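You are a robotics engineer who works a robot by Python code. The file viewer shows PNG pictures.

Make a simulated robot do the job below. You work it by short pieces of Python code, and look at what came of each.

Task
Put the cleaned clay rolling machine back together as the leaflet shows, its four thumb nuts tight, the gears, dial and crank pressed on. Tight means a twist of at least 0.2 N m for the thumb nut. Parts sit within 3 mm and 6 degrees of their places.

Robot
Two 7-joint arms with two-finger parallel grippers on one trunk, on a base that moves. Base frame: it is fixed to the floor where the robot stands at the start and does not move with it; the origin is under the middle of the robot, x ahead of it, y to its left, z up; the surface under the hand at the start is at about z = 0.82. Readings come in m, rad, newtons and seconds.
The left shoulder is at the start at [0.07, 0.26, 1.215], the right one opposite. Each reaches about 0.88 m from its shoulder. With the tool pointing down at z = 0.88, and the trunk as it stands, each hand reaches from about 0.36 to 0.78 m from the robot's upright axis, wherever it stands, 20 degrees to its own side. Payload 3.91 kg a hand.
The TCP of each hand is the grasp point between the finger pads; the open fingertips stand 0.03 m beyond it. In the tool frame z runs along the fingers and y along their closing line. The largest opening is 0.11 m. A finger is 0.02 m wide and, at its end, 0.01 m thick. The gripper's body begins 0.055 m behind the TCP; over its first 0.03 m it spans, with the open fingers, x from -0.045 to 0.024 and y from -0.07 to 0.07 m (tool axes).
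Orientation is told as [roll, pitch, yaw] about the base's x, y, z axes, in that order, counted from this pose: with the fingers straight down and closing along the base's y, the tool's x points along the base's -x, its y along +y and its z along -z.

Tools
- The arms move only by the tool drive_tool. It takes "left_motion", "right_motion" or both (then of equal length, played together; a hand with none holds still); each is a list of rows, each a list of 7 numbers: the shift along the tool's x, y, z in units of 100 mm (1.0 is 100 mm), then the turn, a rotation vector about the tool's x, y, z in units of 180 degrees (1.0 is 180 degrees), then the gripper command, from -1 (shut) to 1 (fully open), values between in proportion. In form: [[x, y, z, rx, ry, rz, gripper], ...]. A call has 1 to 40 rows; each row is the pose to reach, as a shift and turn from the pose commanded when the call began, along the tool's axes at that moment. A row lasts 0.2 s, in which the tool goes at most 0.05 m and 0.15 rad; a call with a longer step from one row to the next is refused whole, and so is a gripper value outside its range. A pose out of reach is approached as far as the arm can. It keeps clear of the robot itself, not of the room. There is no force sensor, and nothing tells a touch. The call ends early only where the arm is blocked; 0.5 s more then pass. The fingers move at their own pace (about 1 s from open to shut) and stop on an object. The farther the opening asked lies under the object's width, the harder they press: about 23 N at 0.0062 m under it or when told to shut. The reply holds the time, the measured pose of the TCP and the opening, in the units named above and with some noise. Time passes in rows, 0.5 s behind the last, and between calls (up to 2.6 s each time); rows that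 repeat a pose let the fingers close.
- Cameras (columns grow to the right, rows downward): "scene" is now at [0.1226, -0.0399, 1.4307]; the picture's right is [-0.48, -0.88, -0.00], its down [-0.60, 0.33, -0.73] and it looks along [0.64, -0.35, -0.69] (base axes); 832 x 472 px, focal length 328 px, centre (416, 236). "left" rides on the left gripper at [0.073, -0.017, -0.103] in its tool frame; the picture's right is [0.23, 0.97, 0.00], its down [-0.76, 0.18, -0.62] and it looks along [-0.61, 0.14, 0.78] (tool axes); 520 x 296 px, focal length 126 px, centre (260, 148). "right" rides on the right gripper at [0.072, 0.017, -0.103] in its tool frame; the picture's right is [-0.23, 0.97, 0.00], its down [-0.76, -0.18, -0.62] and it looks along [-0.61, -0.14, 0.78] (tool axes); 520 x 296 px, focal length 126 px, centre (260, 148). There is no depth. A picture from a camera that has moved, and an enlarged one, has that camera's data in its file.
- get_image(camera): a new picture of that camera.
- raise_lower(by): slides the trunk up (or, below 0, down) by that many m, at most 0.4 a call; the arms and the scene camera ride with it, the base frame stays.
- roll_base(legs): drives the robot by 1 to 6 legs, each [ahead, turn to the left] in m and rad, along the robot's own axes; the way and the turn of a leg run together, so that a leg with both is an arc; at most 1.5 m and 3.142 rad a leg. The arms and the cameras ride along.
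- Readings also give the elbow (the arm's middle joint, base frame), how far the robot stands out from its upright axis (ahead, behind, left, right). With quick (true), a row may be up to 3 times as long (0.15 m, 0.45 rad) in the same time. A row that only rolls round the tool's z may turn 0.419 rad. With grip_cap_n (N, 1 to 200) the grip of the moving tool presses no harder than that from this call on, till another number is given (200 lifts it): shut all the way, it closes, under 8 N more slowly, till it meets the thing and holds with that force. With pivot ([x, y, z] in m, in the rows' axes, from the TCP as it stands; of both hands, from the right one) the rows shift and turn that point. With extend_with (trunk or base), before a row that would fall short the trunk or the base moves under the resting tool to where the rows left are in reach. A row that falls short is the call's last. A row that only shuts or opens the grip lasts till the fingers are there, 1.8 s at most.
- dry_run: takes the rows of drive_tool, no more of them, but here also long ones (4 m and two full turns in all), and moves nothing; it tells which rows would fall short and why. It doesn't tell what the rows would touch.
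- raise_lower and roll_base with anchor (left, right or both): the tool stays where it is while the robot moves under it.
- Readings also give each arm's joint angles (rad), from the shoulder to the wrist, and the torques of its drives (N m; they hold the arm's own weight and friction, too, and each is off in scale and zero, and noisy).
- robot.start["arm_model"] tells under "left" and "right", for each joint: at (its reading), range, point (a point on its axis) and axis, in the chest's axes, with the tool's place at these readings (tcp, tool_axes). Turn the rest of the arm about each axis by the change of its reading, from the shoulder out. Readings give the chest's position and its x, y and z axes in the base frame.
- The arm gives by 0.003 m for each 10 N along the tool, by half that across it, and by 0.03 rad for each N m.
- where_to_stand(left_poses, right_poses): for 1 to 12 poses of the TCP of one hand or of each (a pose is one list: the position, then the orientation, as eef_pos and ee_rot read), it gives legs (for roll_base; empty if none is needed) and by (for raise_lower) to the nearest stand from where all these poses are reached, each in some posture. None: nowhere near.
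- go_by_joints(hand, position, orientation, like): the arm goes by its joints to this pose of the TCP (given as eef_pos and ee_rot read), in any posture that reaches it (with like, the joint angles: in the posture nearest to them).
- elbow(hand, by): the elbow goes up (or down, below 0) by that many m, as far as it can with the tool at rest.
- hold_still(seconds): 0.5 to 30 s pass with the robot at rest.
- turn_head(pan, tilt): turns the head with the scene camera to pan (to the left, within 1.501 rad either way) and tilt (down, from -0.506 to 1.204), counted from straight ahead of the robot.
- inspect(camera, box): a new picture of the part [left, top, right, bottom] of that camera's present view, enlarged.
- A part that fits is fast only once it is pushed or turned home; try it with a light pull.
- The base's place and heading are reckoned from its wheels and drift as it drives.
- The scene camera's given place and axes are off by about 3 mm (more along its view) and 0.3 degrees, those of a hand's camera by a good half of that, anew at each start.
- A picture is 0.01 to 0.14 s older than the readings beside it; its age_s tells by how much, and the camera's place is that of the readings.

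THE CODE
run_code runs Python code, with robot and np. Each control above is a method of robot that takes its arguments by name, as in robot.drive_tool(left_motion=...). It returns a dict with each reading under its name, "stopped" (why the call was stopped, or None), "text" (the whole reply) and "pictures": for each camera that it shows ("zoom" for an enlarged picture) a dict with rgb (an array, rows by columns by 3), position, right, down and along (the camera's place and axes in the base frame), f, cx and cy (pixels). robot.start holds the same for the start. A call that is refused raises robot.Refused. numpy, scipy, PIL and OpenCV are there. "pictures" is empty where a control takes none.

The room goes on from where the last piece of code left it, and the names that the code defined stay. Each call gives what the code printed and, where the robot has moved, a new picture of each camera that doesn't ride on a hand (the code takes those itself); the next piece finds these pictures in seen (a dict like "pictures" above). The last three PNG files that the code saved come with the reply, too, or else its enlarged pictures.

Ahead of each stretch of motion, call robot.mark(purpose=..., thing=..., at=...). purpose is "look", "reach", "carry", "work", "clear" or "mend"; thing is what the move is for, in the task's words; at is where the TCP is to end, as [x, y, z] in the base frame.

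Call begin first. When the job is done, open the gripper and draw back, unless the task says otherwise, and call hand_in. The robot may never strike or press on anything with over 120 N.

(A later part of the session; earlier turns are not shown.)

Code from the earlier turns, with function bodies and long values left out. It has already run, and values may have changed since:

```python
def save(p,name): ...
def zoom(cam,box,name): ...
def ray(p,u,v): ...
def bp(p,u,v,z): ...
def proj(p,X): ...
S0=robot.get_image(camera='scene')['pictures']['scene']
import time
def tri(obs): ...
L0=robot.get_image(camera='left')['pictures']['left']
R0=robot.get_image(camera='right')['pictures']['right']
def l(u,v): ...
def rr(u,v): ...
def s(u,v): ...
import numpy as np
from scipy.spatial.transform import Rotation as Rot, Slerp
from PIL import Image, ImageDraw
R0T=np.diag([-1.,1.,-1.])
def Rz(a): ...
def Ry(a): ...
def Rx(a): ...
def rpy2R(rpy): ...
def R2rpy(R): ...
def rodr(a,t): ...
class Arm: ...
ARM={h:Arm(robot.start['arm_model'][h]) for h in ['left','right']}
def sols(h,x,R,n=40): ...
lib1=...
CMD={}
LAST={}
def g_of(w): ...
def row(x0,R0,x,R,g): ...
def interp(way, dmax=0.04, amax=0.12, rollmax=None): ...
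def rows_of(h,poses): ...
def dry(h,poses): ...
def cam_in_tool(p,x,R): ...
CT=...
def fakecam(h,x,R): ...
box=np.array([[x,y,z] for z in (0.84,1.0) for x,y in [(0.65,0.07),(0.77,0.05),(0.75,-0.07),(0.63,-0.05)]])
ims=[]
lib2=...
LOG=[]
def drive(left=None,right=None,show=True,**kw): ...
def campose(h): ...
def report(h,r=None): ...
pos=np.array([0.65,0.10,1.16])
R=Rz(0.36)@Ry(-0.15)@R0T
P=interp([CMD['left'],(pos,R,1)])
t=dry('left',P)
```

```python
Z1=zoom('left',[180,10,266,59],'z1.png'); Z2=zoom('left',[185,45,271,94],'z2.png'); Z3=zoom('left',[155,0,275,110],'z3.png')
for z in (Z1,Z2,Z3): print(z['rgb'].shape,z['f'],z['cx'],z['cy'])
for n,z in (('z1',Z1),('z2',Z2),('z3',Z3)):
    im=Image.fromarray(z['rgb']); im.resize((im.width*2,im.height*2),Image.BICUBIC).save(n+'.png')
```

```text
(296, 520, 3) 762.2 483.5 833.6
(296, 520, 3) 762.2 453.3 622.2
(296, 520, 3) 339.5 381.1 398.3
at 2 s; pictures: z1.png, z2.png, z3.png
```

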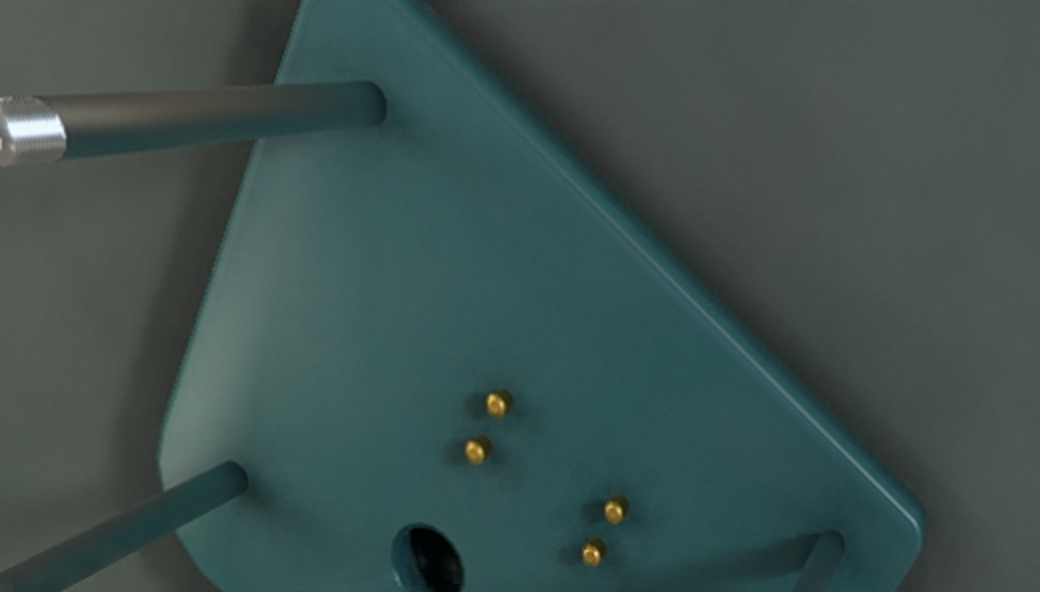

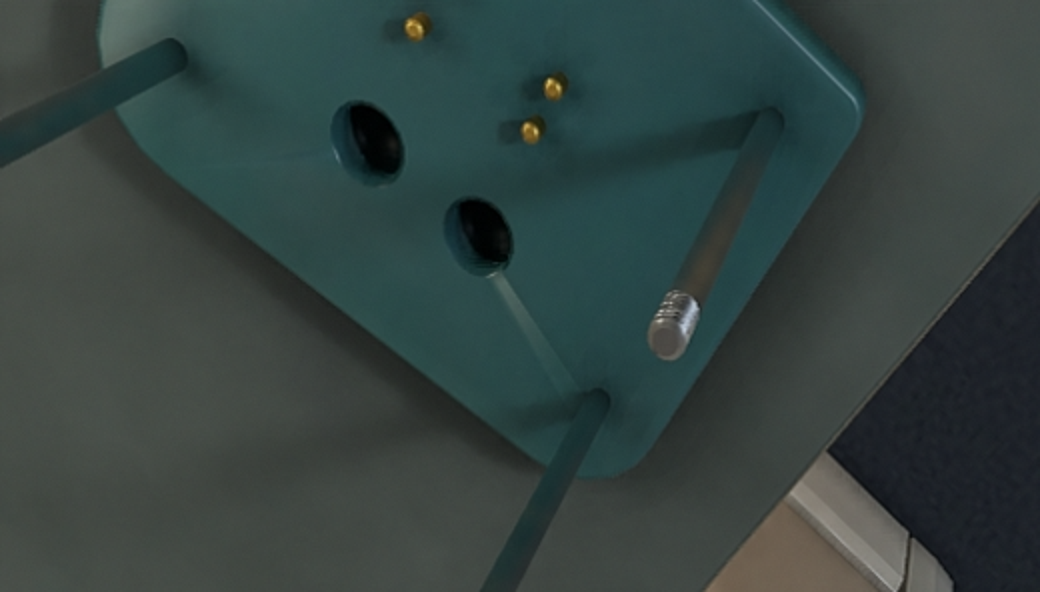

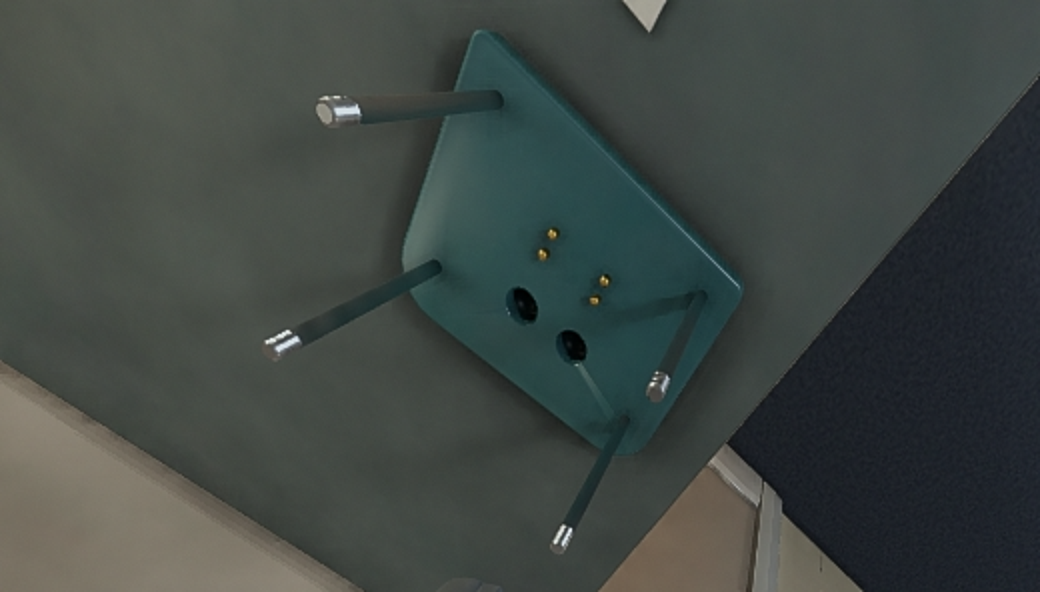

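```python
lib3=r'''
import cv2
SIZE={'scene':(832,472),'left':(520,296),'right':(520,296)}
def vcam(o,target,f,W,H,up=(0,0,1)):
    a=np.array(target,float)-o; a/=np.linalg.norm(a); r=np.cross(a,up); r/=np.linalg.norm(r); d=np.cross(a,r)
    return dict(position=np.array(o),along=a,right=r,down=d,f=f,cx=W/2,cy=H/2,W=W,H=H)
def tiles(cam,uvbox,mag=6):
    W,H=SIZE[cam]; u0,v0,u1,v1=uvbox
    u0=max(0,u0);v0=max(0,v0);u1=min(W,u1);v1=min(H,v1)
    tw=int(round(W/mag)); th=int(tw*H/W)
    nx=max(1,int(np.ceil((u1-u0-4)/(tw-4)))); ny=max(1,int(np.ceil((v1-v0-4)/(th-4))))
    us=np.linspace(u0,u1-tw,nx) if nx>1 else [(u0+u1-tw)/2]; vs=np.linspace(v0,v1-th,ny) if ny>1 else [(v0+v1-th)/2]
    T=[]
    for v in vs:
        for u in us:
            u=int(np.clip(round(u),0,W-tw)); v=int(np.clip(round(v),0,H-th))
            T.append(robot.inspect(camera=cam,box=[u,v,u+tw,v+th])['pictures']['zoom'])
    return T
def warp(T,D):
    # D: HxWx3 directions (world) from camera position
    out=np.zeros(D.shape[:2]+(3,),np.float32); wt=np.zeros(D.shape[:2],np.float32)
    for p in T:
        z=D@p['along']; z=np.where(z>1e-6,z,1e-6)
        u=(p['cx']+p['f']*(D@p['right'])/z-0.5).astype(np.float32); v=(p['cy']+p['f']*(D@p['down'])/z-0.5).astype(np.float32)
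        h,w=p['rgb'].shape[:2]
        k=np.clip(np.minimum(np.minimum(u+.5,w-.5-u),np.minimum(v+.5,h-.5-v)),0,12).astype(np.float32)
        out+=cv2.remap(np.asarray(p['rgb'],np.float32),u,v,cv2.INTER_CUBIC,borderMode=cv2.BORDER_REPLICATE)*k[...,None]; wt+=k
    return np.clip(out/np.maximum(wt,1e-6)[...,None],0,255).astype(np.uint8)
def look(cam,target,span,name=None,W=900,H=700,up=(0,0,1),mag=6,gam=1.0):
    # upright virtual view of 'span' m width around target, from the present place of the camera
    p=robot.get_image(camera=cam)['pictures'][cam]; o=p['position']; dist=np.linalg.norm(np.array(target)-o)
    V=vcam(o,target,W*dist/span,W,H,up)
    uu,vv=np.meshgrid(np.arange(W)+.5,np.arange(H)+.5)
    D=V['along']+((uu-W/2)/V['f'])[...,None]*V['right']+((vv-H/2)/V['f'])[...,None]*V['down']
    Ds=D[::20,::20].reshape(-1,3); Ds=Ds[Ds@p['along']>0.1]; uv=proj(p,o+Ds)
    bx=[uv[:,0].min()-2,uv[:,1].min()-2,uv[:,0].max()+3,uv[:,1].max()+3]
    T=tiles(cam,bx,mag); V['rgb']=warp(T,D); V['cam']=cam; V['src']=p
    if name: show(V,name,gam=gam)
    return V
def show(V,name,pts=None,lines=None,gam=1.0,grid=0):
    a=V['rgb']
    if gam!=1.0: a=(255*(a/255.)**gam).astype(np.uint8)
    im=Image.fromarray(a); d=ImageDraw.Draw(im)
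    if grid:
        for u in range(0,im.width,grid): d.line([(u,0),(u,6)],fill='yellow'); d.text((u+2,6),str(u),fill='yellow')
        for v in range(0,im.height,grid): d.line([(0,v),(6,v)],fill='yellow'); d.text((8,v),str(v),fill='yellow')
    for L in lines or []:
        uv=proj(V,np.array(L))-0.5; d.line([tuple(x) for x in uv],fill=(255,0,0),width=1)
    if pts is not None:
        for u,v in proj(V,np.array(pts).reshape(-1,3))-0.5: d.line([(u-5,v),(u+5,v)],fill=(255,0,255)); d.line([(u,v-5),(u,v+5)],fill=(255,0,255))
    im.save(name)
def circ(c,r,n=48,R=None):
    t=np.linspace(0,2*np.pi,n+1); P=np.c_[r*np.cos(t),r*np.sin(t),0*t]
    return np.array(c)+(P if R is None else P@R.T)
'''
open('lib3.py','w').write(lib3); exec(lib3)
t0=time.time()
VL=look('left',[0.70,0.01,0.89],0.26,'z1.png',W=1100,H=1000,gam=0.7); print(time.time()-t0)
VS=look('scene',[0.70,0.01,0.93],0.26,'z2.png',W=900,H=900,gam=0.7); print(time.time()-t0)
```

```text
4.713523864746094
10.05680251121521
at 2 s; pictures: z1.png, z2.png
```

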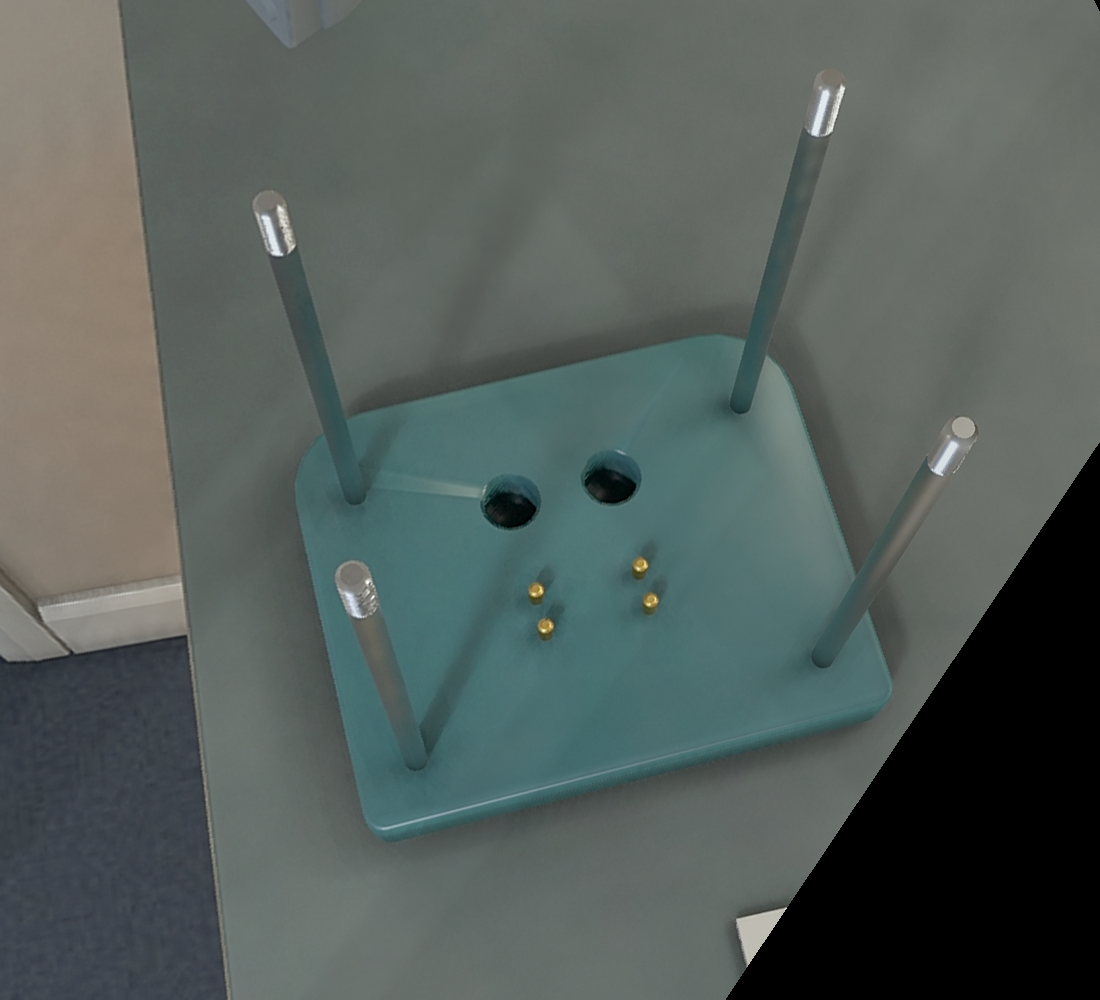

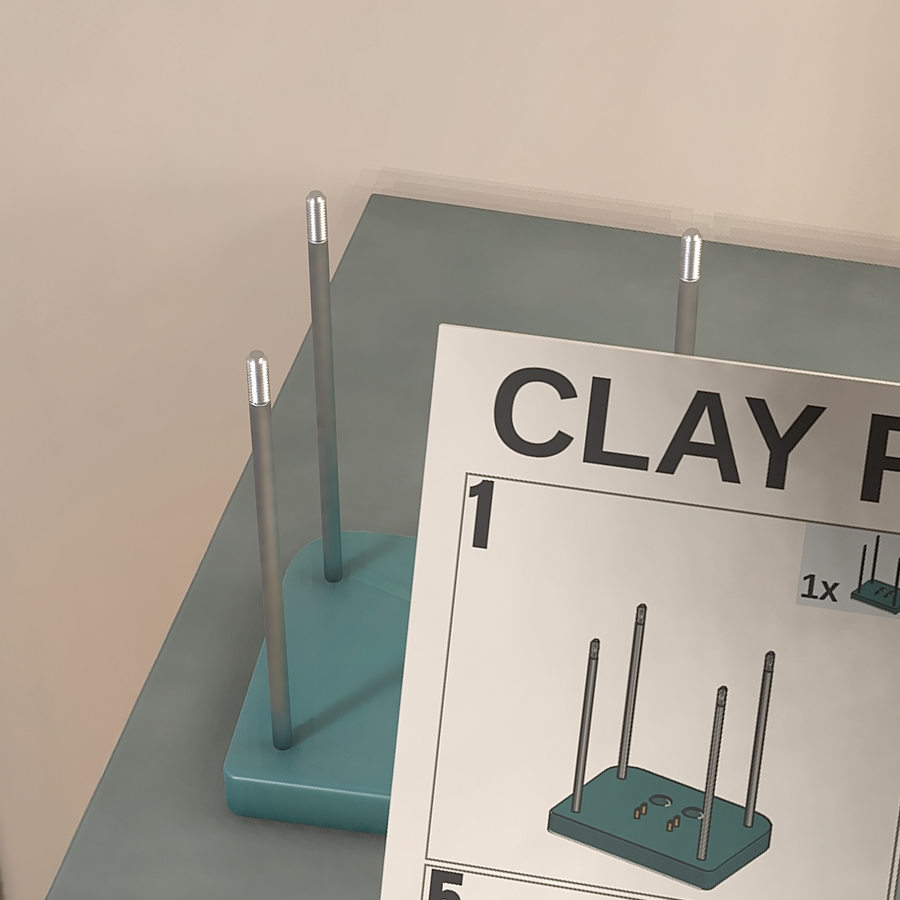

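```python
tipsL=dict(BL=(268,201),BR=(830,80),FL=(352,574),FR=(963,428)); basesL=dict(BL=(355,495),BR=(741,404),FL=(416,760),FR=(822,658))
for k,uv in dict(BL=(315.5,193),BR=(692,231),FL=(256.5,353)).items(): print('tip',k,tri([(VL,*tipsL[k]),(VS,*uv)]))
for k,uv in dict(BL=(333,576),FL=(283,742)).items(): print('base',k,tri([(VL,*basesL[k]),(VS,*uv)]))
zb=0.84
B={k:bp(VL,*v,zb) for k,v in basesL.items()}; print(B)
for k in B:
    o,d=ray(VL,*tipsL[k]); t=((B[k]-o)[:2]@d[:2])/(d[:2]@d[:2]); print(k,o+t*d)
c=np.mean(list(B.values()),0); ex=(B['BR']+B['FR']-B['BL']-B['FL'])/2; ey=(B['BR']+B['BL']-B['FR']-B['FL'])/2
print(c,np.linalg.norm(ex),np.linalg.norm(ey),np.degrees(np.arctan2(ex[1],ex[0])),np.degrees(np.arctan2(ey[1],ey[0])))
ex/=np.linalg.norm(ex);ey/=np.linalg.norm(ey)
def loc(X): return np.array([(X-c)@ex,(X-c)@ey])*1e3
for n,uv,z in [('hL',(510.5,501),zb),('hR',(611,477),zb),('hLl',(480,501),zb),('hLr',(541,501),zb),('p',(536,590),zb+.008),('p',(545.5,626),zb+.008),('p',(640,564),zb+.008),('p',(651,600),zb+.008),('pb',(536,597),zb),('pb',(545.5,633),zb),('pb',(639,571),zb),('pb',(650,607),zb),('front',(640,763),zb),('back',(530,375),zb),('left',(325,630),zb),('right',(835,510),zb)]:
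    print(n,loc(bp(VL,*uv,z)))
print('table edge',bp(VL,160,400,0.822),bp(VL,225,950,0.822),'corner',bp(VS,372,195,0.822),bp(VS,899,267,0.822))
print('leaflet TL',[bp(VS,440,324,z) for z in (1.075,1.083)], 'foot',bp(VL,737,918,0.825))
print(bp(VS,283,742,0.84),bp(VS,300,782,0.838),bp(VS,300,823,0.822))
```

```text
tip BL (array([0.7358, 0.0515, 0.9928]), [1.6891842411146657e-05, 1.6891842411166267e-05])
tip BR (array([ 0.7249, -0.0551,  0.9935]), [0.0006272683597217729, 0.0006272683597216506])
tip FL (array([0.663 , 0.0584, 0.9922]), [0.00021612201653295045, 0.00021612201653295842])
base BL (array([0.7364, 0.0517, 0.8418]), [0.0008235705088107093, 0.000823570508810711])
base FL (array([0.6627, 0.0585, 0.8421]), [0.0011793394939779323, 0.0011793394939779178])
{'BL': array([0.7369, 0.0525, 0.84  ]), 'BR': array([ 0.7262, -0.0554,  0.84  ]), 'FL': array([0.6629, 0.0596, 0.84  ]), 'FR': array([ 0.6523, -0.0478,  0.84  ])}
BL [0.7368 0.0515 0.9911]
BR [ 0.726  -0.0556  0.9908]
FL [0.663  0.0586 0.992 ]
FR [ 0.652  -0.0481  0.9929]
[0.6946 0.0022 0.84  ] 0.10821006213897474 0.07425762596714816 -95.64794117777508 -5.688664315382064
hL [-14.0102  25.1067]
hR [13.9849 25.1428]
hLl [-21.9601  27.1273]
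hLr [-6.0603 23.086 ]
p [-14.0256  -3.3206]
p [-14.0223 -13.2879]
p [13.9032 -3.1205]
p [ 14.0561 -13.2427]
pb [-13.9472  -2.746 ]
pb [-13.94 -12.88]
pb [14.2309 -2.4879]
pb [ 14.3928 -12.78  ]
front [  0.8857 -51.9235]
back [ 0.1198 59.9652]
left [-69.5634   2.0958]
right [69.7814  1.1479]
table edge [0.791  0.0962 0.822 ] [0.6372 0.1208 0.822 ] corner [0.9755 0.0644 0.822 ] [ 0.9455 -0.1411  0.822 ]
leaflet TL [array([0.5743, 0.0015, 1.075 ]), array([0.5642, 0.0006, 1.083 ])] foot [ 0.5999 -0.0043  0.825 ]
[0.665  0.0577 0.84  ] [0.6512 0.0508 0.838 ] [0.649  0.0511 0.822 ]
at 2 s; pictures: none, as the robot has not moved
```

```python
def boxl(x,R,lo,hi):
    C=np.array([[a,b,c] for a in (lo[0],hi[0]) for b in (lo[1],hi[1]) for c in (lo[2],hi[2])])@R.T+x
    return [C[[0,1,3,2,0]],C[[4,5,7,6,4]],C[[0,4]],C[[1,5]],C[[2,6]],C[[3,7]]]
xr,Rr,_=campose('right'); xl,Rl,_=campose('left')
GR=look('scene',xr+[0,0,0.09],0.34,W=1000,H=1000); GL=look('scene',xl+[0,0,0.09],0.34,W=1000,H=1000)
show(GR,'z1.png',pts=[xr,xr+Rr@CT['right'][0]],lines=boxl(xr,Rr,(-.045,-.07,-.085),(.024,.07,-.055))+boxl(xr,Rr,(-.01,.055,0),(.01,.065,.03))+boxl(xr,Rr,(-.01,-.065,0),(.01,-.055,.03)),gam=0.6,grid=100)
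show(GL,'z2.png',pts=[xl,xl+Rl@CT['left'][0]],lines=boxl(xl,Rl,(-.045,-.07,-.085),(.024,.07,-.055))+boxl(xl,Rl,(-.01,.055,0),(.01,.065,.03))+boxl(xl,Rl,(-.01,-.065,0),(.01,-.055,.03)),gam=0.6,grid=100)
```

```text
at 2 s; pictures: z1.png, z2.png
```

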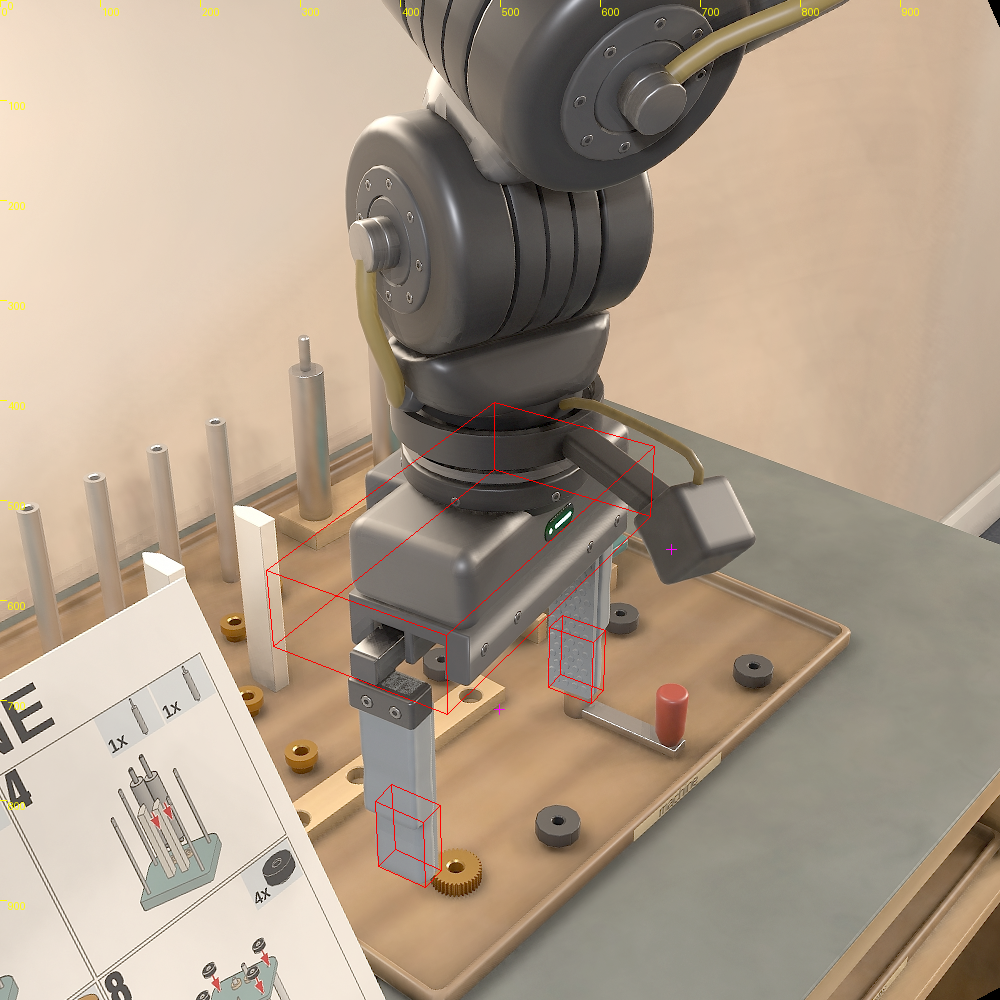

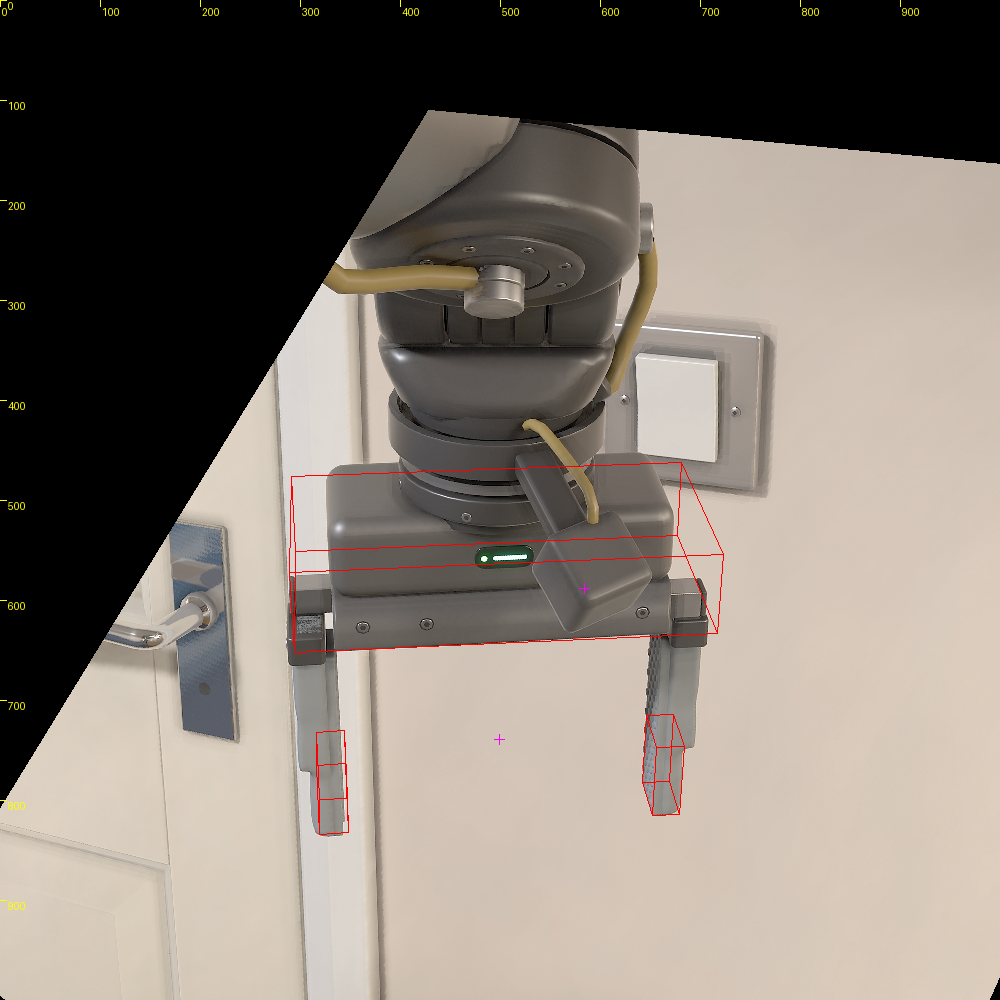

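```python
# table frame
TO=np.array([0.380,0.155,0]); ta=np.array([np.cos(-0.155),np.sin(-0.155),0]); tb=np.array([-ta[1],ta[0],0])
def tab(X): X=np.array(X)-TO; return np.array([X@ta,X@tb,X[2]])
def untab(a,b,z=0): return TO+a*ta+b*tb+np.array([0,0,z])
for n,X in dict(FL=bp(S0,226,459,.822),FR=bp(S0,757,263,.822),e1=[0.791,0.0962,0.822],BLc=[0.9755,0.0644,.822],back=[0.9455,-0.1411,.822],mach=c,rob=[0,0,0]).items(): print(n,tab(X))
zt=0.826
for n,(u,v,z) in dict(tube1=(28,508,.953),tube2=(95,477,.953),tube3=(157,448,.953),tube4=(217,422,.953),roll1b=(314,512,.842),scr2b=(268,683,zt),b1=(234,626,.835),b2=(247,697,.835),b3=(301,754,.835),gear=(456,868,.833),nut=(557,821,.833),nut2=(753,666,.833),nut3=(621,614,.833),nut4=(438,660,.833)).items():
    X=bp(GR,u,v,z); print(n,X,tab(X))
# base radius
for uv in [(273,55.5),(235,20),(318,20),(250,44),(300,44)]:
    print([np.round(np.linalg.norm(bp(L0,*uv,z)[:2]),3) for z in (0.05,0.15,0.25,0.3)],bp(L0,*uv,0.2))
print('cabinet foot',[tab(bp(L0,850/3,290/3,z)) for z in (0,0.4,0.8)])
def totool(X,x,R): return R.T@(X-x)
o,d=ray(GR,372,468); ot=totool(o,xr,Rr); dt=Rr.T@d; print('bump',ot+dt*(-0.045-ot[0])/dt[0])
o,d=ray(GR,368,505); ot=totool(o,xr,Rr); dt=Rr.T@d; print('bump',ot+dt*(-0.045-ot[0])/dt[0])
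```

```text
FL [0.0028 0.0033 0.822 ]
FR [ 0.003  -1.2141  0.822 ]
e1 [0.4152 0.0054 0.822 ]
BLc [0.6023 0.0024 0.822 ]
back [ 0.6044 -0.2052  0.822 ]
mach [ 0.3344 -0.1024  0.84  ]
rob [-0.3515 -0.2118  0.    ]
tube1 [ 0.7925 -0.5729  0.953 ] [ 0.52   -0.6554  0.953 ]
tube2 [ 0.7852 -0.6232  0.953 ] [ 0.5204 -0.7063  0.953 ]
tube3 [ 0.7781 -0.6735  0.953 ] [ 0.5213 -0.7571  0.953 ]
tube4 [ 0.7688 -0.7232  0.953 ] [ 0.5197 -0.8076  0.953 ]
roll1b [ 0.7577 -0.8063  0.842 ] [ 0.5216 -0.8915  0.842 ]
scr2b [ 0.6664 -0.6365  0.826 ] [ 0.4052 -0.7378  0.826 ]
b1 [ 0.7187 -0.6655  0.835 ] [ 0.4613 -0.7584  0.835 ]
b2 [ 0.6604 -0.6091  0.835 ] [ 0.395  -0.7117  0.835 ]
b3 [ 0.5963 -0.5828  0.835 ] [ 0.3276 -0.6955  0.835 ]
gear [ 0.4647 -0.5525  0.833 ] [ 0.1929 -0.686   0.833 ]
nut [ 0.4356 -0.6146  0.833 ] [ 0.1737 -0.7517  0.833 ]
nut2 [ 0.3985 -0.8113  0.833 ] [ 0.1675 -0.9518  0.833 ]
nut3 [ 0.5007 -0.8192  0.833 ] [ 0.2697 -0.9439  0.833 ]
nut4 [ 0.5797 -0.7082  0.833 ] [ 0.3305 -0.822   0.833 ]
[np.float64(0.282), np.float64(0.278), np.float64(0.273), np.float64(0.271)] [0.2642 0.0774 0.2   ]
[np.float64(0.257), np.float64(0.248), np.float64(0.241), np.float64(0.237)] [ 0.1528 -0.1905  0.2   ]
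[np.float64(0.331), np.float64(0.303), np.float64(0.278), np.float64(0.265)] [0.0411 0.2873 0.2   ]
[np.float64(0.258), np.float64(0.256), np.float64(0.254), np.float64(0.253)] [ 0.2405 -0.0845  0.2   ]
[np.float64(0.307), np.float64(0.292), np.float64(0.277), np.float64(0.27)] [0.1671 0.2296 0.2   ]
cabinet foot [array([0.1495, 0.1544, 0.    ]), array([0.0673, 0.0442, 0.4   ]), array([-0.0149, -0.066 ,  0.8   ])]
bump [-0.045   0.0114 -0.0948]
bump [-0.045   0.0148 -0.0816]
at 2 s; pictures: none, as the robot has not moved
```

```python
def seg_pts(a,b,n=8): return a+(b-a)*np.linspace(0,1,n)[:,None]
# leaflet as rectangle (base frame)
LF=np.array([[0.413,0.02,0.823],[0.357,-0.397,0.823],[0.508,-0.417,1.083],[0.564,0.001,1.083]])
def d_leaf(X):
    e1=LF[1]-LF[0]; e2=LF[3]-LF[0]; l1=np.linalg.norm(e1); l2=np.linalg.norm(e2); e1=e1/l1;e2=e2/l2
    r=X-LF[0]; Q=LF[0]+np.clip(r@e1,0,l1)[:,None]*e1+np.clip(r@e2,0,l2)[:,None]*e2
    return np.linalg.norm(X-Q,axis=1)
def arm_clear(h,q,cp,cR):
    x,R,P,A=ARM[h].fk(q); W=P@cR.T+cp
    return min(d_leaf(seg_pts(W[1],W[3])).min()-0.07,d_leaf(seg_pts(W[3],W[4])).min()-0.06,d_leaf(seg_pts(W[4],W[5],3)).min()-0.055)
def analytic(h,x,R,n=120):
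    # all postures, swept over joint 7 (chest frame)
    S=np.array([0.0698,0.2602 if h=='left' else -0.2601,0]); sg=1 if h=='left' else -1
    W=x-R[:,2]*0.190; out=[]
    u0=np.array([0.031,0,-0.3784]); f0=np.array([-0.031,0,-0.232])
    for q7 in np.linspace(-2.97,2.97,n):
        R6=R@R0T.T@Rz(-q7*sg)       # frame after joint 6
        q6=np.linspace(-2.0,2.0,81)
        a6=R6[:,1]
        def parts(t):
            c,s=np.cos(t),np.sin(t)
            X5=np.outer(c,R6[:,0])-np.outer(s,R6[:,2]); Z5=np.outer(s,R6[:,0])+np.outer(c,R6[:,2])
            J=W+0.0775*Z5; v=J-S; D=np.linalg.norm(v,axis=1)
            cs=(D**2-u0@u0-f0@f0)/(2*np.linalg.norm(u0)*np.linalg.norm(f0))
            q4=np.arccos(np.clip(cs,-1,1))+np.arctan2(0.031,0.3784)+np.arctan2(0.031,0.232)
            vx=np.cos(q4)*u0[0]+np.sin(q4)*u0[2]+f0[0]; vz=-np.sin(q4)*u0[0]+np.cos(q4)*u0[2]+f0[2]
            return np.sum(v*X5,1)-vx,cs,q4,X5,Z5,v,vz
        e,cs,*_=parts(q6)
        for i in np.where((e[:-1]*e[1:]<0)&(np.abs(cs[:-1])<1.02))[0]:
            t=q6[i]+(q6[i+1]-q6[i])*e[i]/(e[i]-e[i+1])
            e1,c1,q4,X5,Z5,v,vz=[k[0] for k in parts(np.array([t]))]
            if abs(c1)>1: continue
            Z4=v-(v@X5)*X5; Z4=Z4/np.linalg.norm(Z4)*np.sign(vz); R4=np.c_[X5,np.cross(Z4,X5),Z4]
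            R5=np.c_[X5,a6,Z5]; M=R4.T@R5; q5=np.arctan2(M[2,1],M[1,1])*sg
            R3=R4@Ry(q4); b=Rot.from_matrix(R3).as_euler('YXZ')
            for e3 in (b,np.array([b[0]+np.pi,np.pi-b[1],b[2]+np.pi])):
                q=np.array([-e3[0],sg*e3[1],sg*e3[2],q4,q5,t,q7])
                q[0]=(q[0]-0.9+np.pi)%(2*np.pi)-np.pi+0.9; q[1]=(q[1]-1.1+np.pi)%(2*np.pi)-np.pi+1.1; q[2]=(q[2]+np.pi)%(2*np.pi)-np.pi
                if np.all(q>ARM[h].rng[:,0]) and np.all(q<ARM[h].rng[:,1]): out.append(q)
    return np.array(out)
for h in ARM:
    q=ARM[h].q0; x,R,_,_=ARM[h].fk(q); t0=time.time(); Q=analytic(h,x,R); print(len(Q),time.time()-t0)
    if len(Q):
        print(Q[np.argmin(np.linalg.norm(Q-q,axis=1))],q, max(np.linalg.norm(ARM[h].fk(k)[0]-x) for k in Q))
```

```text
4 0.03069138526916504
[ 2.1958  0.0254 -1.4421  2.1436 -1.3062  0.5889 -2.4708] [ 2.2979  0.0353 -1.564   2.1503 -1.1435  0.6079 -2.4579] 0.0006371048828924987
2 0.02357625961303711
[-0.2628  2.3508  0.1607  2.3595 -0.8881  0.3838  2.6705] [-0.3084  2.2448  0.3124  2.36   -1.0458  0.3857  2.6787] 0.002238190773256384
at 2 s; pictures: none, as the robot has not moved
```

```python
def analytic(h,x,R,n=41):
    S=np.array([0.0698,0.2602 if h=='left' else -0.2601,0]); sg=1 if h=='left' else -1
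    W=x-R[:,2]*0.190; out=[]; Rt=R@R0T.T; vt=Rt.T@(W-S); D=np.linalg.norm(vt)
    u0=np.array([0.031,0,-0.3784]); f0=np.array([-0.031,0,-0.232]); rg=ARM[h].rng
    for q5 in np.linspace(-1.45,1.45,n):
        R45=Rx(sg*q5); f=f0+R45@np.array([0,0,-0.0775])
        # |Ry(q4) u0 + f| = D
        A=u0[0]*f[0]+u0[2]*f[2]; Bc=u0[2]*f[0]-u0[0]*f[2]; Cc=(D*D-u0@u0-f@f)/2; m=np.hypot(A,Bc)
        if abs(Cc)>m: continue
        q4=np.arctan2(Bc,A)+np.arccos(Cc/m)
        if not rg[3,0]<q4<rg[3,1]: continue
        v5=R45.T@(Ry(q4)@u0+f); m=np.hypot(v5[0],v5[2])
        if abs(vt[2])>m: continue
        for s6 in (1,-1):
            q6=(np.arctan2(-v5[0],v5[2])+s6*np.arccos(vt[2]/m)+np.pi)%(2*np.pi)-np.pi
            if abs(q6)>2.007: continue
            v6=Ry(q6)@v5; a7=(np.arctan2(v6[1],v6[0])-np.arctan2(vt[1],vt[0])+np.pi)%(2*np.pi)-np.pi
            R3=Rt@Rz(-a7)@Ry(q6)@R45.T@Ry(q4)
            b1=np.arcsin(np.clip(-R3[1,2],-1,1)); b=np.array([np.arctan2(R3[0,2],R3[2,2]),b1,np.arctan2(R3[1,0],R3[1,1])])
            for e3 in (b,np.array([b[0]+np.pi,np.pi-b[1],b[2]+np.pi])):
                q=np.array([-e3[0],sg*e3[1],sg*e3[2],q4,q5,q6,sg*a7])
                q[0]=(q[0]-0.9+np.pi)%(2*np.pi)-np.pi+0.9; q[1]=(q[1]-1.1+np.pi)%(2*np.pi)-np.pi+1.1; q[2]=(q[2]+np.pi)%(2*np.pi)-np.pi
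                if np.all(q>rg[:,0]) and np.all(q<rg[:,1]): out.append(q)
    return np.array(out).reshape(-1,7)
for h in ARM:
    q=ARM[h].q0; x,R,_,_=ARM[h].fk(q); t0=time.time(); Q=analytic(h,x,R); print(len(Q),time.time()-t0)
    print(Q[np.argmin(np.linalg.norm(Q-q,axis=1))],q, max(np.linalg.norm(ARM[h].fk(k)[0]-x) for k in Q))
def branch(q): return ('A' if q[1]>np.pi/2 else 'B')+('u' if q[5]>-0.3 else 'd')
def margin(h,q,n=6): rg=ARM[h].rng; return np.minimum(q-rg[:,0],rg[:,1]-q)[:n].min()
def evalpose(h,st,X,R):
    cp=untab(st[0],st[1],st[3]); cR=Rz(st[2]-0.155)
    Q=analytic(h,cR.T@(X-cp),cR.T@R); best={}
    for q in Q:
        cl=arm_clear(h,q,cp,cR); m=margin(h,q); sc=min(m,cl*8); b=branch(q)
        if b not in best or sc>best[b][0]: best[b]=(sc,m,cl,q)
    return best
TG={'bush':untab(0.359,-0.1,0.874),'nutBL':untab(0.368,-0.046,1.01),'nutFR':untab(0.30,-0.158,1.01),'tubeHi':untab(0.368,-0.046,1.15),'t1':untab(.52,-.655,.96),'t4':untab(.52,-.808,.96),'r2':untab(.52,-.95,.97),'b1':untab(.46,-.758,.86),'gear':untab(.19,-.686,.86),'nut2':untab(.168,-.95,.86)}
for th in (55,70,85):
  for tz in (1.15,1.3):
    sb=-0.52; b0=sb-0.269*np.sin(np.radians(th-75))
    print('--',th,tz,round(b0,3))
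    for n,X in TG.items():
        b=evalpose('right',(-0.315,b0,np.radians(th),tz),X,Rz(np.pi)@R0T)
        print('   ',n,{k:(round(v[1],2),round(v[2],3)) for k,v in b.items()})
```

```text
22 0.013690471649169922
[ 2.2877  0.0354 -1.5517  2.1497 -1.16    0.6062 -2.4597] [ 2.2979  0.0353 -1.564   2.1503 -1.1435  0.6079 -2.4579] 0.00017137524003806379
34 0.013139963150024414
[-0.2992  2.2656  0.2829  2.3598 -1.015   0.3848  2.6785] [-0.3084  2.2448  0.3124  2.36   -1.0458  0.3857  2.6787] 0.0002490119989152225
-- 55 1.15 -0.428
    bush {'Bu': (np.float64(0.32), np.float64(0.039))}
    nutBL {}
    nutFR {'Bu': (np.float64(0.23), np.float64(0.095)), 'Au': (np.float64(0.04), np.float64(0.095))}
    tubeHi {}
    t1 {'Au': (np.float64(0.52), np.float64(0.107)), 'Bu': (np.float64(0.63), np.float64(0.099))}
    t4 {'Bd': (np.float64(0.02), np.float64(0.054)), 'Au': (np.float64(0.66), np.float64(0.091)), 'Bu': (np.float64(0.35), np.float64(0.087))}
    r2 {}
    b1 {'Au': (np.float64(0.67), np.float64(0.117)), 'Bu': (np.float64(0.66), np.float64(0.077))}
    gear {'Au': (np.float64(0.13), np.float64(0.086)), 'Bu': (np.float64(0.13), np.float64(0.086))}
    nut2 {'Au': (np.float64(0.25), np.float64(0.197)), 'Bu': (np.float64(0.23), np.float64(0.101))}
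-- 55 1.3 -0.428
    bush {'Bd': (np.float64(0.23), np.float64(-0.01)), 'Bu': (np.float64(0.38), np.float64(0.056))}
    nutBL {'Bd': (np.float64(0.26), np.float64(0.073)), 'Bu': (np.float64(0.05), np.float64(0.145))}
    nutFR {'Bu': (np.float64(0.33), np.float64(0.095))}
    tubeHi {}
    t1 {'Bd': (np.float64(0.02), np.float64(0.027)), 'Bu': (np.float64(0.41), np.float64(0.156)), 'Au': (np.float64(0.29), np.float64(0.19))}
    t4 {'Bu': (np.float64(0.06), np.float64(0.137)), 'Bd': (np.float64(0.38), np.float64(0.068)), 'Au': (np.float64(0.16), np.float64(0.173))}
    r2 {}
    b1 {'Bd': (np.float64(0.35), np.float64(0.047)), 'Bu': (np.float64(0.81), np.float64(0.162)), 'Au': (np.float64(0.03), np.float64(0.166))}
    gear {'Bd': (np.float64(0.38), np.float64(0.086)), 'Ad': (np.float64(0.38), np.float64(0.086))}
    nut2 {'Bd': (np.float64(0.08), np.float64(0.103)), 'Au': (np.float64(0.55), np.float64(0.192)), 'Bu': (np.float64(0.52), np.float64(0.184))}
-- 70 1.15 -0.497
    bush {'Bu': (np.float64(0.38), np.float64(0.042))}
    nutBL {'Bu': (np.float64(0.09), np.float64(0.092))}
    nutFR {'Bu': (np.float64(0.37), np.float64(0.095)), 'Au': (np.float64(0.21), np.float64(0.095))}
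    tubeHi {}
    t1 {'Au': (np.float64(0.52), np.float64(0.109)), 'Bu': (np.float64(0.47), np.float64(0.091))}
    t4 {'Au': (np.float64(0.6), np.float64(0.097))}
    r2 {}
    b1 {'Au': (np.float64(0.6), np.float64(0.079)), 'Bu': (np.float64(0.52), np.float64(0.055))}
    gear {'Au': (np.float64(0.09), np.float64(0.086)), 'Bu': (np.float64(0.08), np.float64(0.086))}
    nut2 {'Au': (np.float64(0.16), np.float64(0.089))}
-- 70 1.3 -0.497
    bush {'Bd': (np.float64(0.09), np.float64(0.031)), 'Bu': (np.float64(0.43), np.float64(0.073))}
    nutBL {'Bd': (np.float64(0.17), np.float64(0.044)), 'Bu': (np.float64(0.24), np.float64(0.157))}
    nutFR {'Bu': (np.float64(0.36), np.float64(0.095)), 'Au': (np.float64(0.11), np.float64(0.095))}
    tubeHi {'Bu': (np.float64(0.12), np.float64(0.228))}
    t1 {'Bu': (np.float64(0.58), np.float64(0.191)), 'Au': (np.float64(0.77), np.float64(0.192)), 'Bd': (np.float64(0.0), np.float64(-0.02))}
    t4 {'Bd': (np.float64(0.4), np.float64(0.108)), 'Ad': (np.float64(0.28), np.float64(0.108)), 'Au': (np.float64(0.32), np.float64(0.182))}
    r2 {}
    b1 {'Bd': (np.float64(0.26), np.float64(0.032)), 'Ad': (np.float64(0.09), np.float64(0.127)), 'Bu': (np.float64(0.57), np.float64(0.151)), 'Au': (np.float64(0.8), np.float64(0.158))}
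    gear {'Ad': (np.float64(0.35), np.float64(0.086)), 'Bd': (np.float64(0.36), np.float64(0.086))}
    nut2 {'Bd': (np.float64(0.06), np.float64(0.096)), 'Au': (np.float64(0.52), np.float64(0.18)), 'Bu': (np.float64(0.23), np.float64(0.14)), 'Ad': (np.float64(0.02), np.float64(0.111))}
-- 85 1.15 -0.567
    bush {'Bu': (np.float64(0.39), np.float64(0.045)), 'Au': (np.float64(0.12), np.float64(0.055))}
    nutBL {'Au': (np.float64(0.04), np.float64(0.109)), 'Bu': (np.float64(0.18), np.float64(0.097))}
    nutFR {'Bu': (np.float64(0.52), np.float64(0.095)), 'Au': (np.float64(0.31), np.float64(0.095))}
    tubeHi {'Au': (np.float64(0.09), np.float64(0.107))}
    t1 {'Au': (np.float64(0.51), np.float64(0.099)), 'Bu': (np.float64(0.2), np.float64(0.074))}
    t4 {'Au': (np.float64(0.46), np.float64(0.092))}
    r2 {}
    b1 {'Au': (np.float64(0.37), np.float64(0.113)), 'Bu': (np.float64(0.16), np.float64(0.018))}
    gear {'Au': (np.float64(0.1), np.float64(0.086)), 'Bu': (np.float64(0.08), np.float64(0.076))}
    nut2 {'Au': (np.float64(0.24), np.float64(0.104))}
-- 85 1.3 -0.567
    bush {'Bd': (np.float64(0.16), np.float64(-0.023)), 'Bu': (np.float64(0.45), np.float64(0.071))}
    nutBL {'Bd': (np.float64(0.23), np.float64(0.047)), 'Bu': (np.float64(0.24), np.float64(0.155))}
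    nutFR {'Bu': (np.float64(0.45), np.float64(0.095)), 'Au': (np.float64(0.28), np.float64(0.095))}
    tubeHi {'Au': (np.float64(0.06), np.float64(0.24)), 'Bu': (np.float64(0.19), np.float64(0.232))}
    t1 {'Au': (np.float64(0.67), np.float64(0.176)), 'Bd': (np.float64(0.0), np.float64(-0.016)), 'Ad': (np.float64(0.0), np.float64(-0.016)), 'Bu': (np.float64(0.5), np.float64(0.166))}
    t4 {'Bd': (np.float64(0.38), np.float64(0.068)), 'Ad': (np.float64(0.38), np.float64(0.068)), 'Au': (np.float64(0.13), np.float64(0.146))}
    r2 {}
    b1 {'Bd': (np.float64(0.26), np.float64(0.036)), 'Ad': (np.float64(0.16), np.float64(0.05)), 'Bu': (np.float64(0.45), np.float64(0.106)), 'Au': (np.float64(0.6), np.float64(0.119))}
    gear {'Ad': (np.float64(0.37), np.float64(0.086)), 'Bd': (np.float64(0.37), np.float64(0.086))}
    nut2 {'Bd': (np.float64(0.06), np.float64(0.113)), 'Au': (np.float64(0.44), np.float64(0.172)), 'Bu': (np.float64(0.13), np.float64(0.13)), 'Ad': (np.float64(0.02), np.float64(0.112))}
at 2 s; pictures: none, as the robot has not moved
```

```python
TG={'bush':untab(0.359,-0.09,0.874),'nutBL':untab(0.368,-0.046,1.01),'nutFL':untab(0.294,-0.05,1.01),'tubeHi':untab(0.368,-0.046,1.14),'t4':untab(.52,-.808,.965),'t4hi':untab(.52,-.808,1.05),'b1':untab(.46,-.758,.86),'gear':untab(.19,-.686,.86),'nut2':untab(.168,-.95,.86),'plate':untab(.38,-.95,.86),'over':untab(.33,-.6,1.14)}
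print(' '*22,' '.join(f'{n:>7}' for n in TG))
for th in (55,62,70):
 for sb in (-0.45,-0.49):
  for tz in (1.2,1.28,1.36):
    b0=sb-0.269*np.sin(np.radians(th-75)); out=[]
    for n,X in TG.items():
        st=(-0.31,b0,np.radians(th),tz); cp=untab(st[0],st[1],st[3]); cR=Rz(st[2]-0.155)
        Q=[q for q in analytic('right',cR.T@(X-cp),cR.T@Rz(np.pi)@R0T,n=31) if branch(q)=='Bu' and arm_clear('right',q,cp,cR)>0.03]
        if Q:
            q=max(Q,key=lambda q:margin('right',q)); rg=ARM['right'].rng; out.append(f"{margin('right',q):.2f}j{np.argmin(np.minimum(q-rg[:,0],rg[:,1]-q)[:6])+1}")
        else: out.append('-')
    print(th,sb,tz,f'{b0:7.3f}',' '.join(f'{o:>7}' for o in out))
print('rack legs',bp(L0,1232/3,357/3,0),bp(L0,1063/3,495/3,0),bp(L0,1290/3,343/3,0),bp(L0,1559/3,140/3,0),bp(L0,1130/3,520/3,0))
```

```text
bush   nutBL   nutFL  tubeHi      t4    t4hi      b1    gear    nut2   plate    over
55 -0.45 1.2  -0.358  0.33j3  0.31j5  0.29j3  0.17j3  0.35j1  0.23j1  0.62j3  0.33j4  0.02j5       -  0.46j1
55 -0.45 1.28  -0.358  0.40j5  0.31j3  0.31j5  0.27j3  0.21j4  0.31j1  0.50j5  0.47j4  0.25j1       -  0.50j4
55 -0.45 1.36  -0.358  0.50j5  0.34j3  0.40j5  0.31j5       -  0.15j3  0.55j4  0.40j3  0.40j5       -  0.50j4
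55 -0.49 1.2  -0.398  0.31j3  0.21j3  0.28j3       -  0.36j1  0.26j3  0.55j3  0.24j4       -       -  0.50j1
55 -0.49 1.28  -0.398  0.40j5  0.31j5  0.31j5  0.18j3  0.27j3  0.33j1  0.40j5  0.38j4  0.35j1  0.25j1  0.46j4
55 -0.49 1.36  -0.398  0.43j3  0.31j5  0.38j3  0.25j3  0.24j4  0.33j3  0.73j4       -  0.50j5       -  0.45j4
62 -0.45 1.2  -0.389  0.37j2  0.31j3  0.24j3  0.22j3       -       -  0.60j5  0.31j4  0.01j1       -  0.42j1
62 -0.45 1.28  -0.389  0.40j5  0.35j3  0.31j5  0.31j5  0.20j4       -  0.41j1  0.45j4  0.19j1       -  0.47j4
62 -0.45 1.36  -0.389  0.50j5  0.39j3  0.39j3  0.33j3       -  0.27j4  0.64j4       -  0.31j5       -  0.46j4
62 -0.49 1.2  -0.429  0.39j2  0.28j3  0.24j2  0.02j3       -       -  0.69j5  0.21j4  0.02j5       -  0.46j1
62 -0.49 1.28  -0.429  0.40j5  0.31j5  0.31j5  0.21j5       -       -  0.51j3       -  0.21j5  0.09j1  0.42j4
62 -0.49 1.36  -0.429  0.49j3  0.31j5  0.38j3  0.31j5  0.46j4       -  0.82j4       -  0.40j5       -  0.41j4
70 -0.45 1.2  -0.427  0.40j5  0.37j3  0.34j2  0.31j5       -       -  0.40j5  0.29j4       -       -  0.40j5
70 -0.45 1.28  -0.427  0.40j5  0.39j3  0.34j2  0.35j3       -       -  0.59j3  0.44j4  0.11j5       -  0.45j4
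70 -0.45 1.36  -0.427  0.50j5  0.40j5  0.37j3  0.38j3       -       -  0.56j4       -  0.23j1       -  0.44j4
70 -0.49 1.2  -0.467  0.40j5  0.31j5  0.35j2  0.14j3       -       -  0.50j5  0.20j4       -       -  0.42j1
70 -0.49 1.28  -0.467  0.40j5  0.31j3  0.34j2  0.29j3       -       -  0.61j3       -  0.14j1  0.00j1  0.40j4
70 -0.49 1.36  -0.467  0.50j5  0.32j3  0.37j3  0.31j5  0.31j4       -  0.80j4       -  0.31j5       -  0.39j4
rack legs [0.4596 1.695  0.    ] [1.2112 1.5873 0.    ] [0.371 1.842 0.   ] [-0.2201  1.9413  0.    ] [1.2907 2.0388 0.    ]
at 2 s; pictures: none, as the robot has not moved
```

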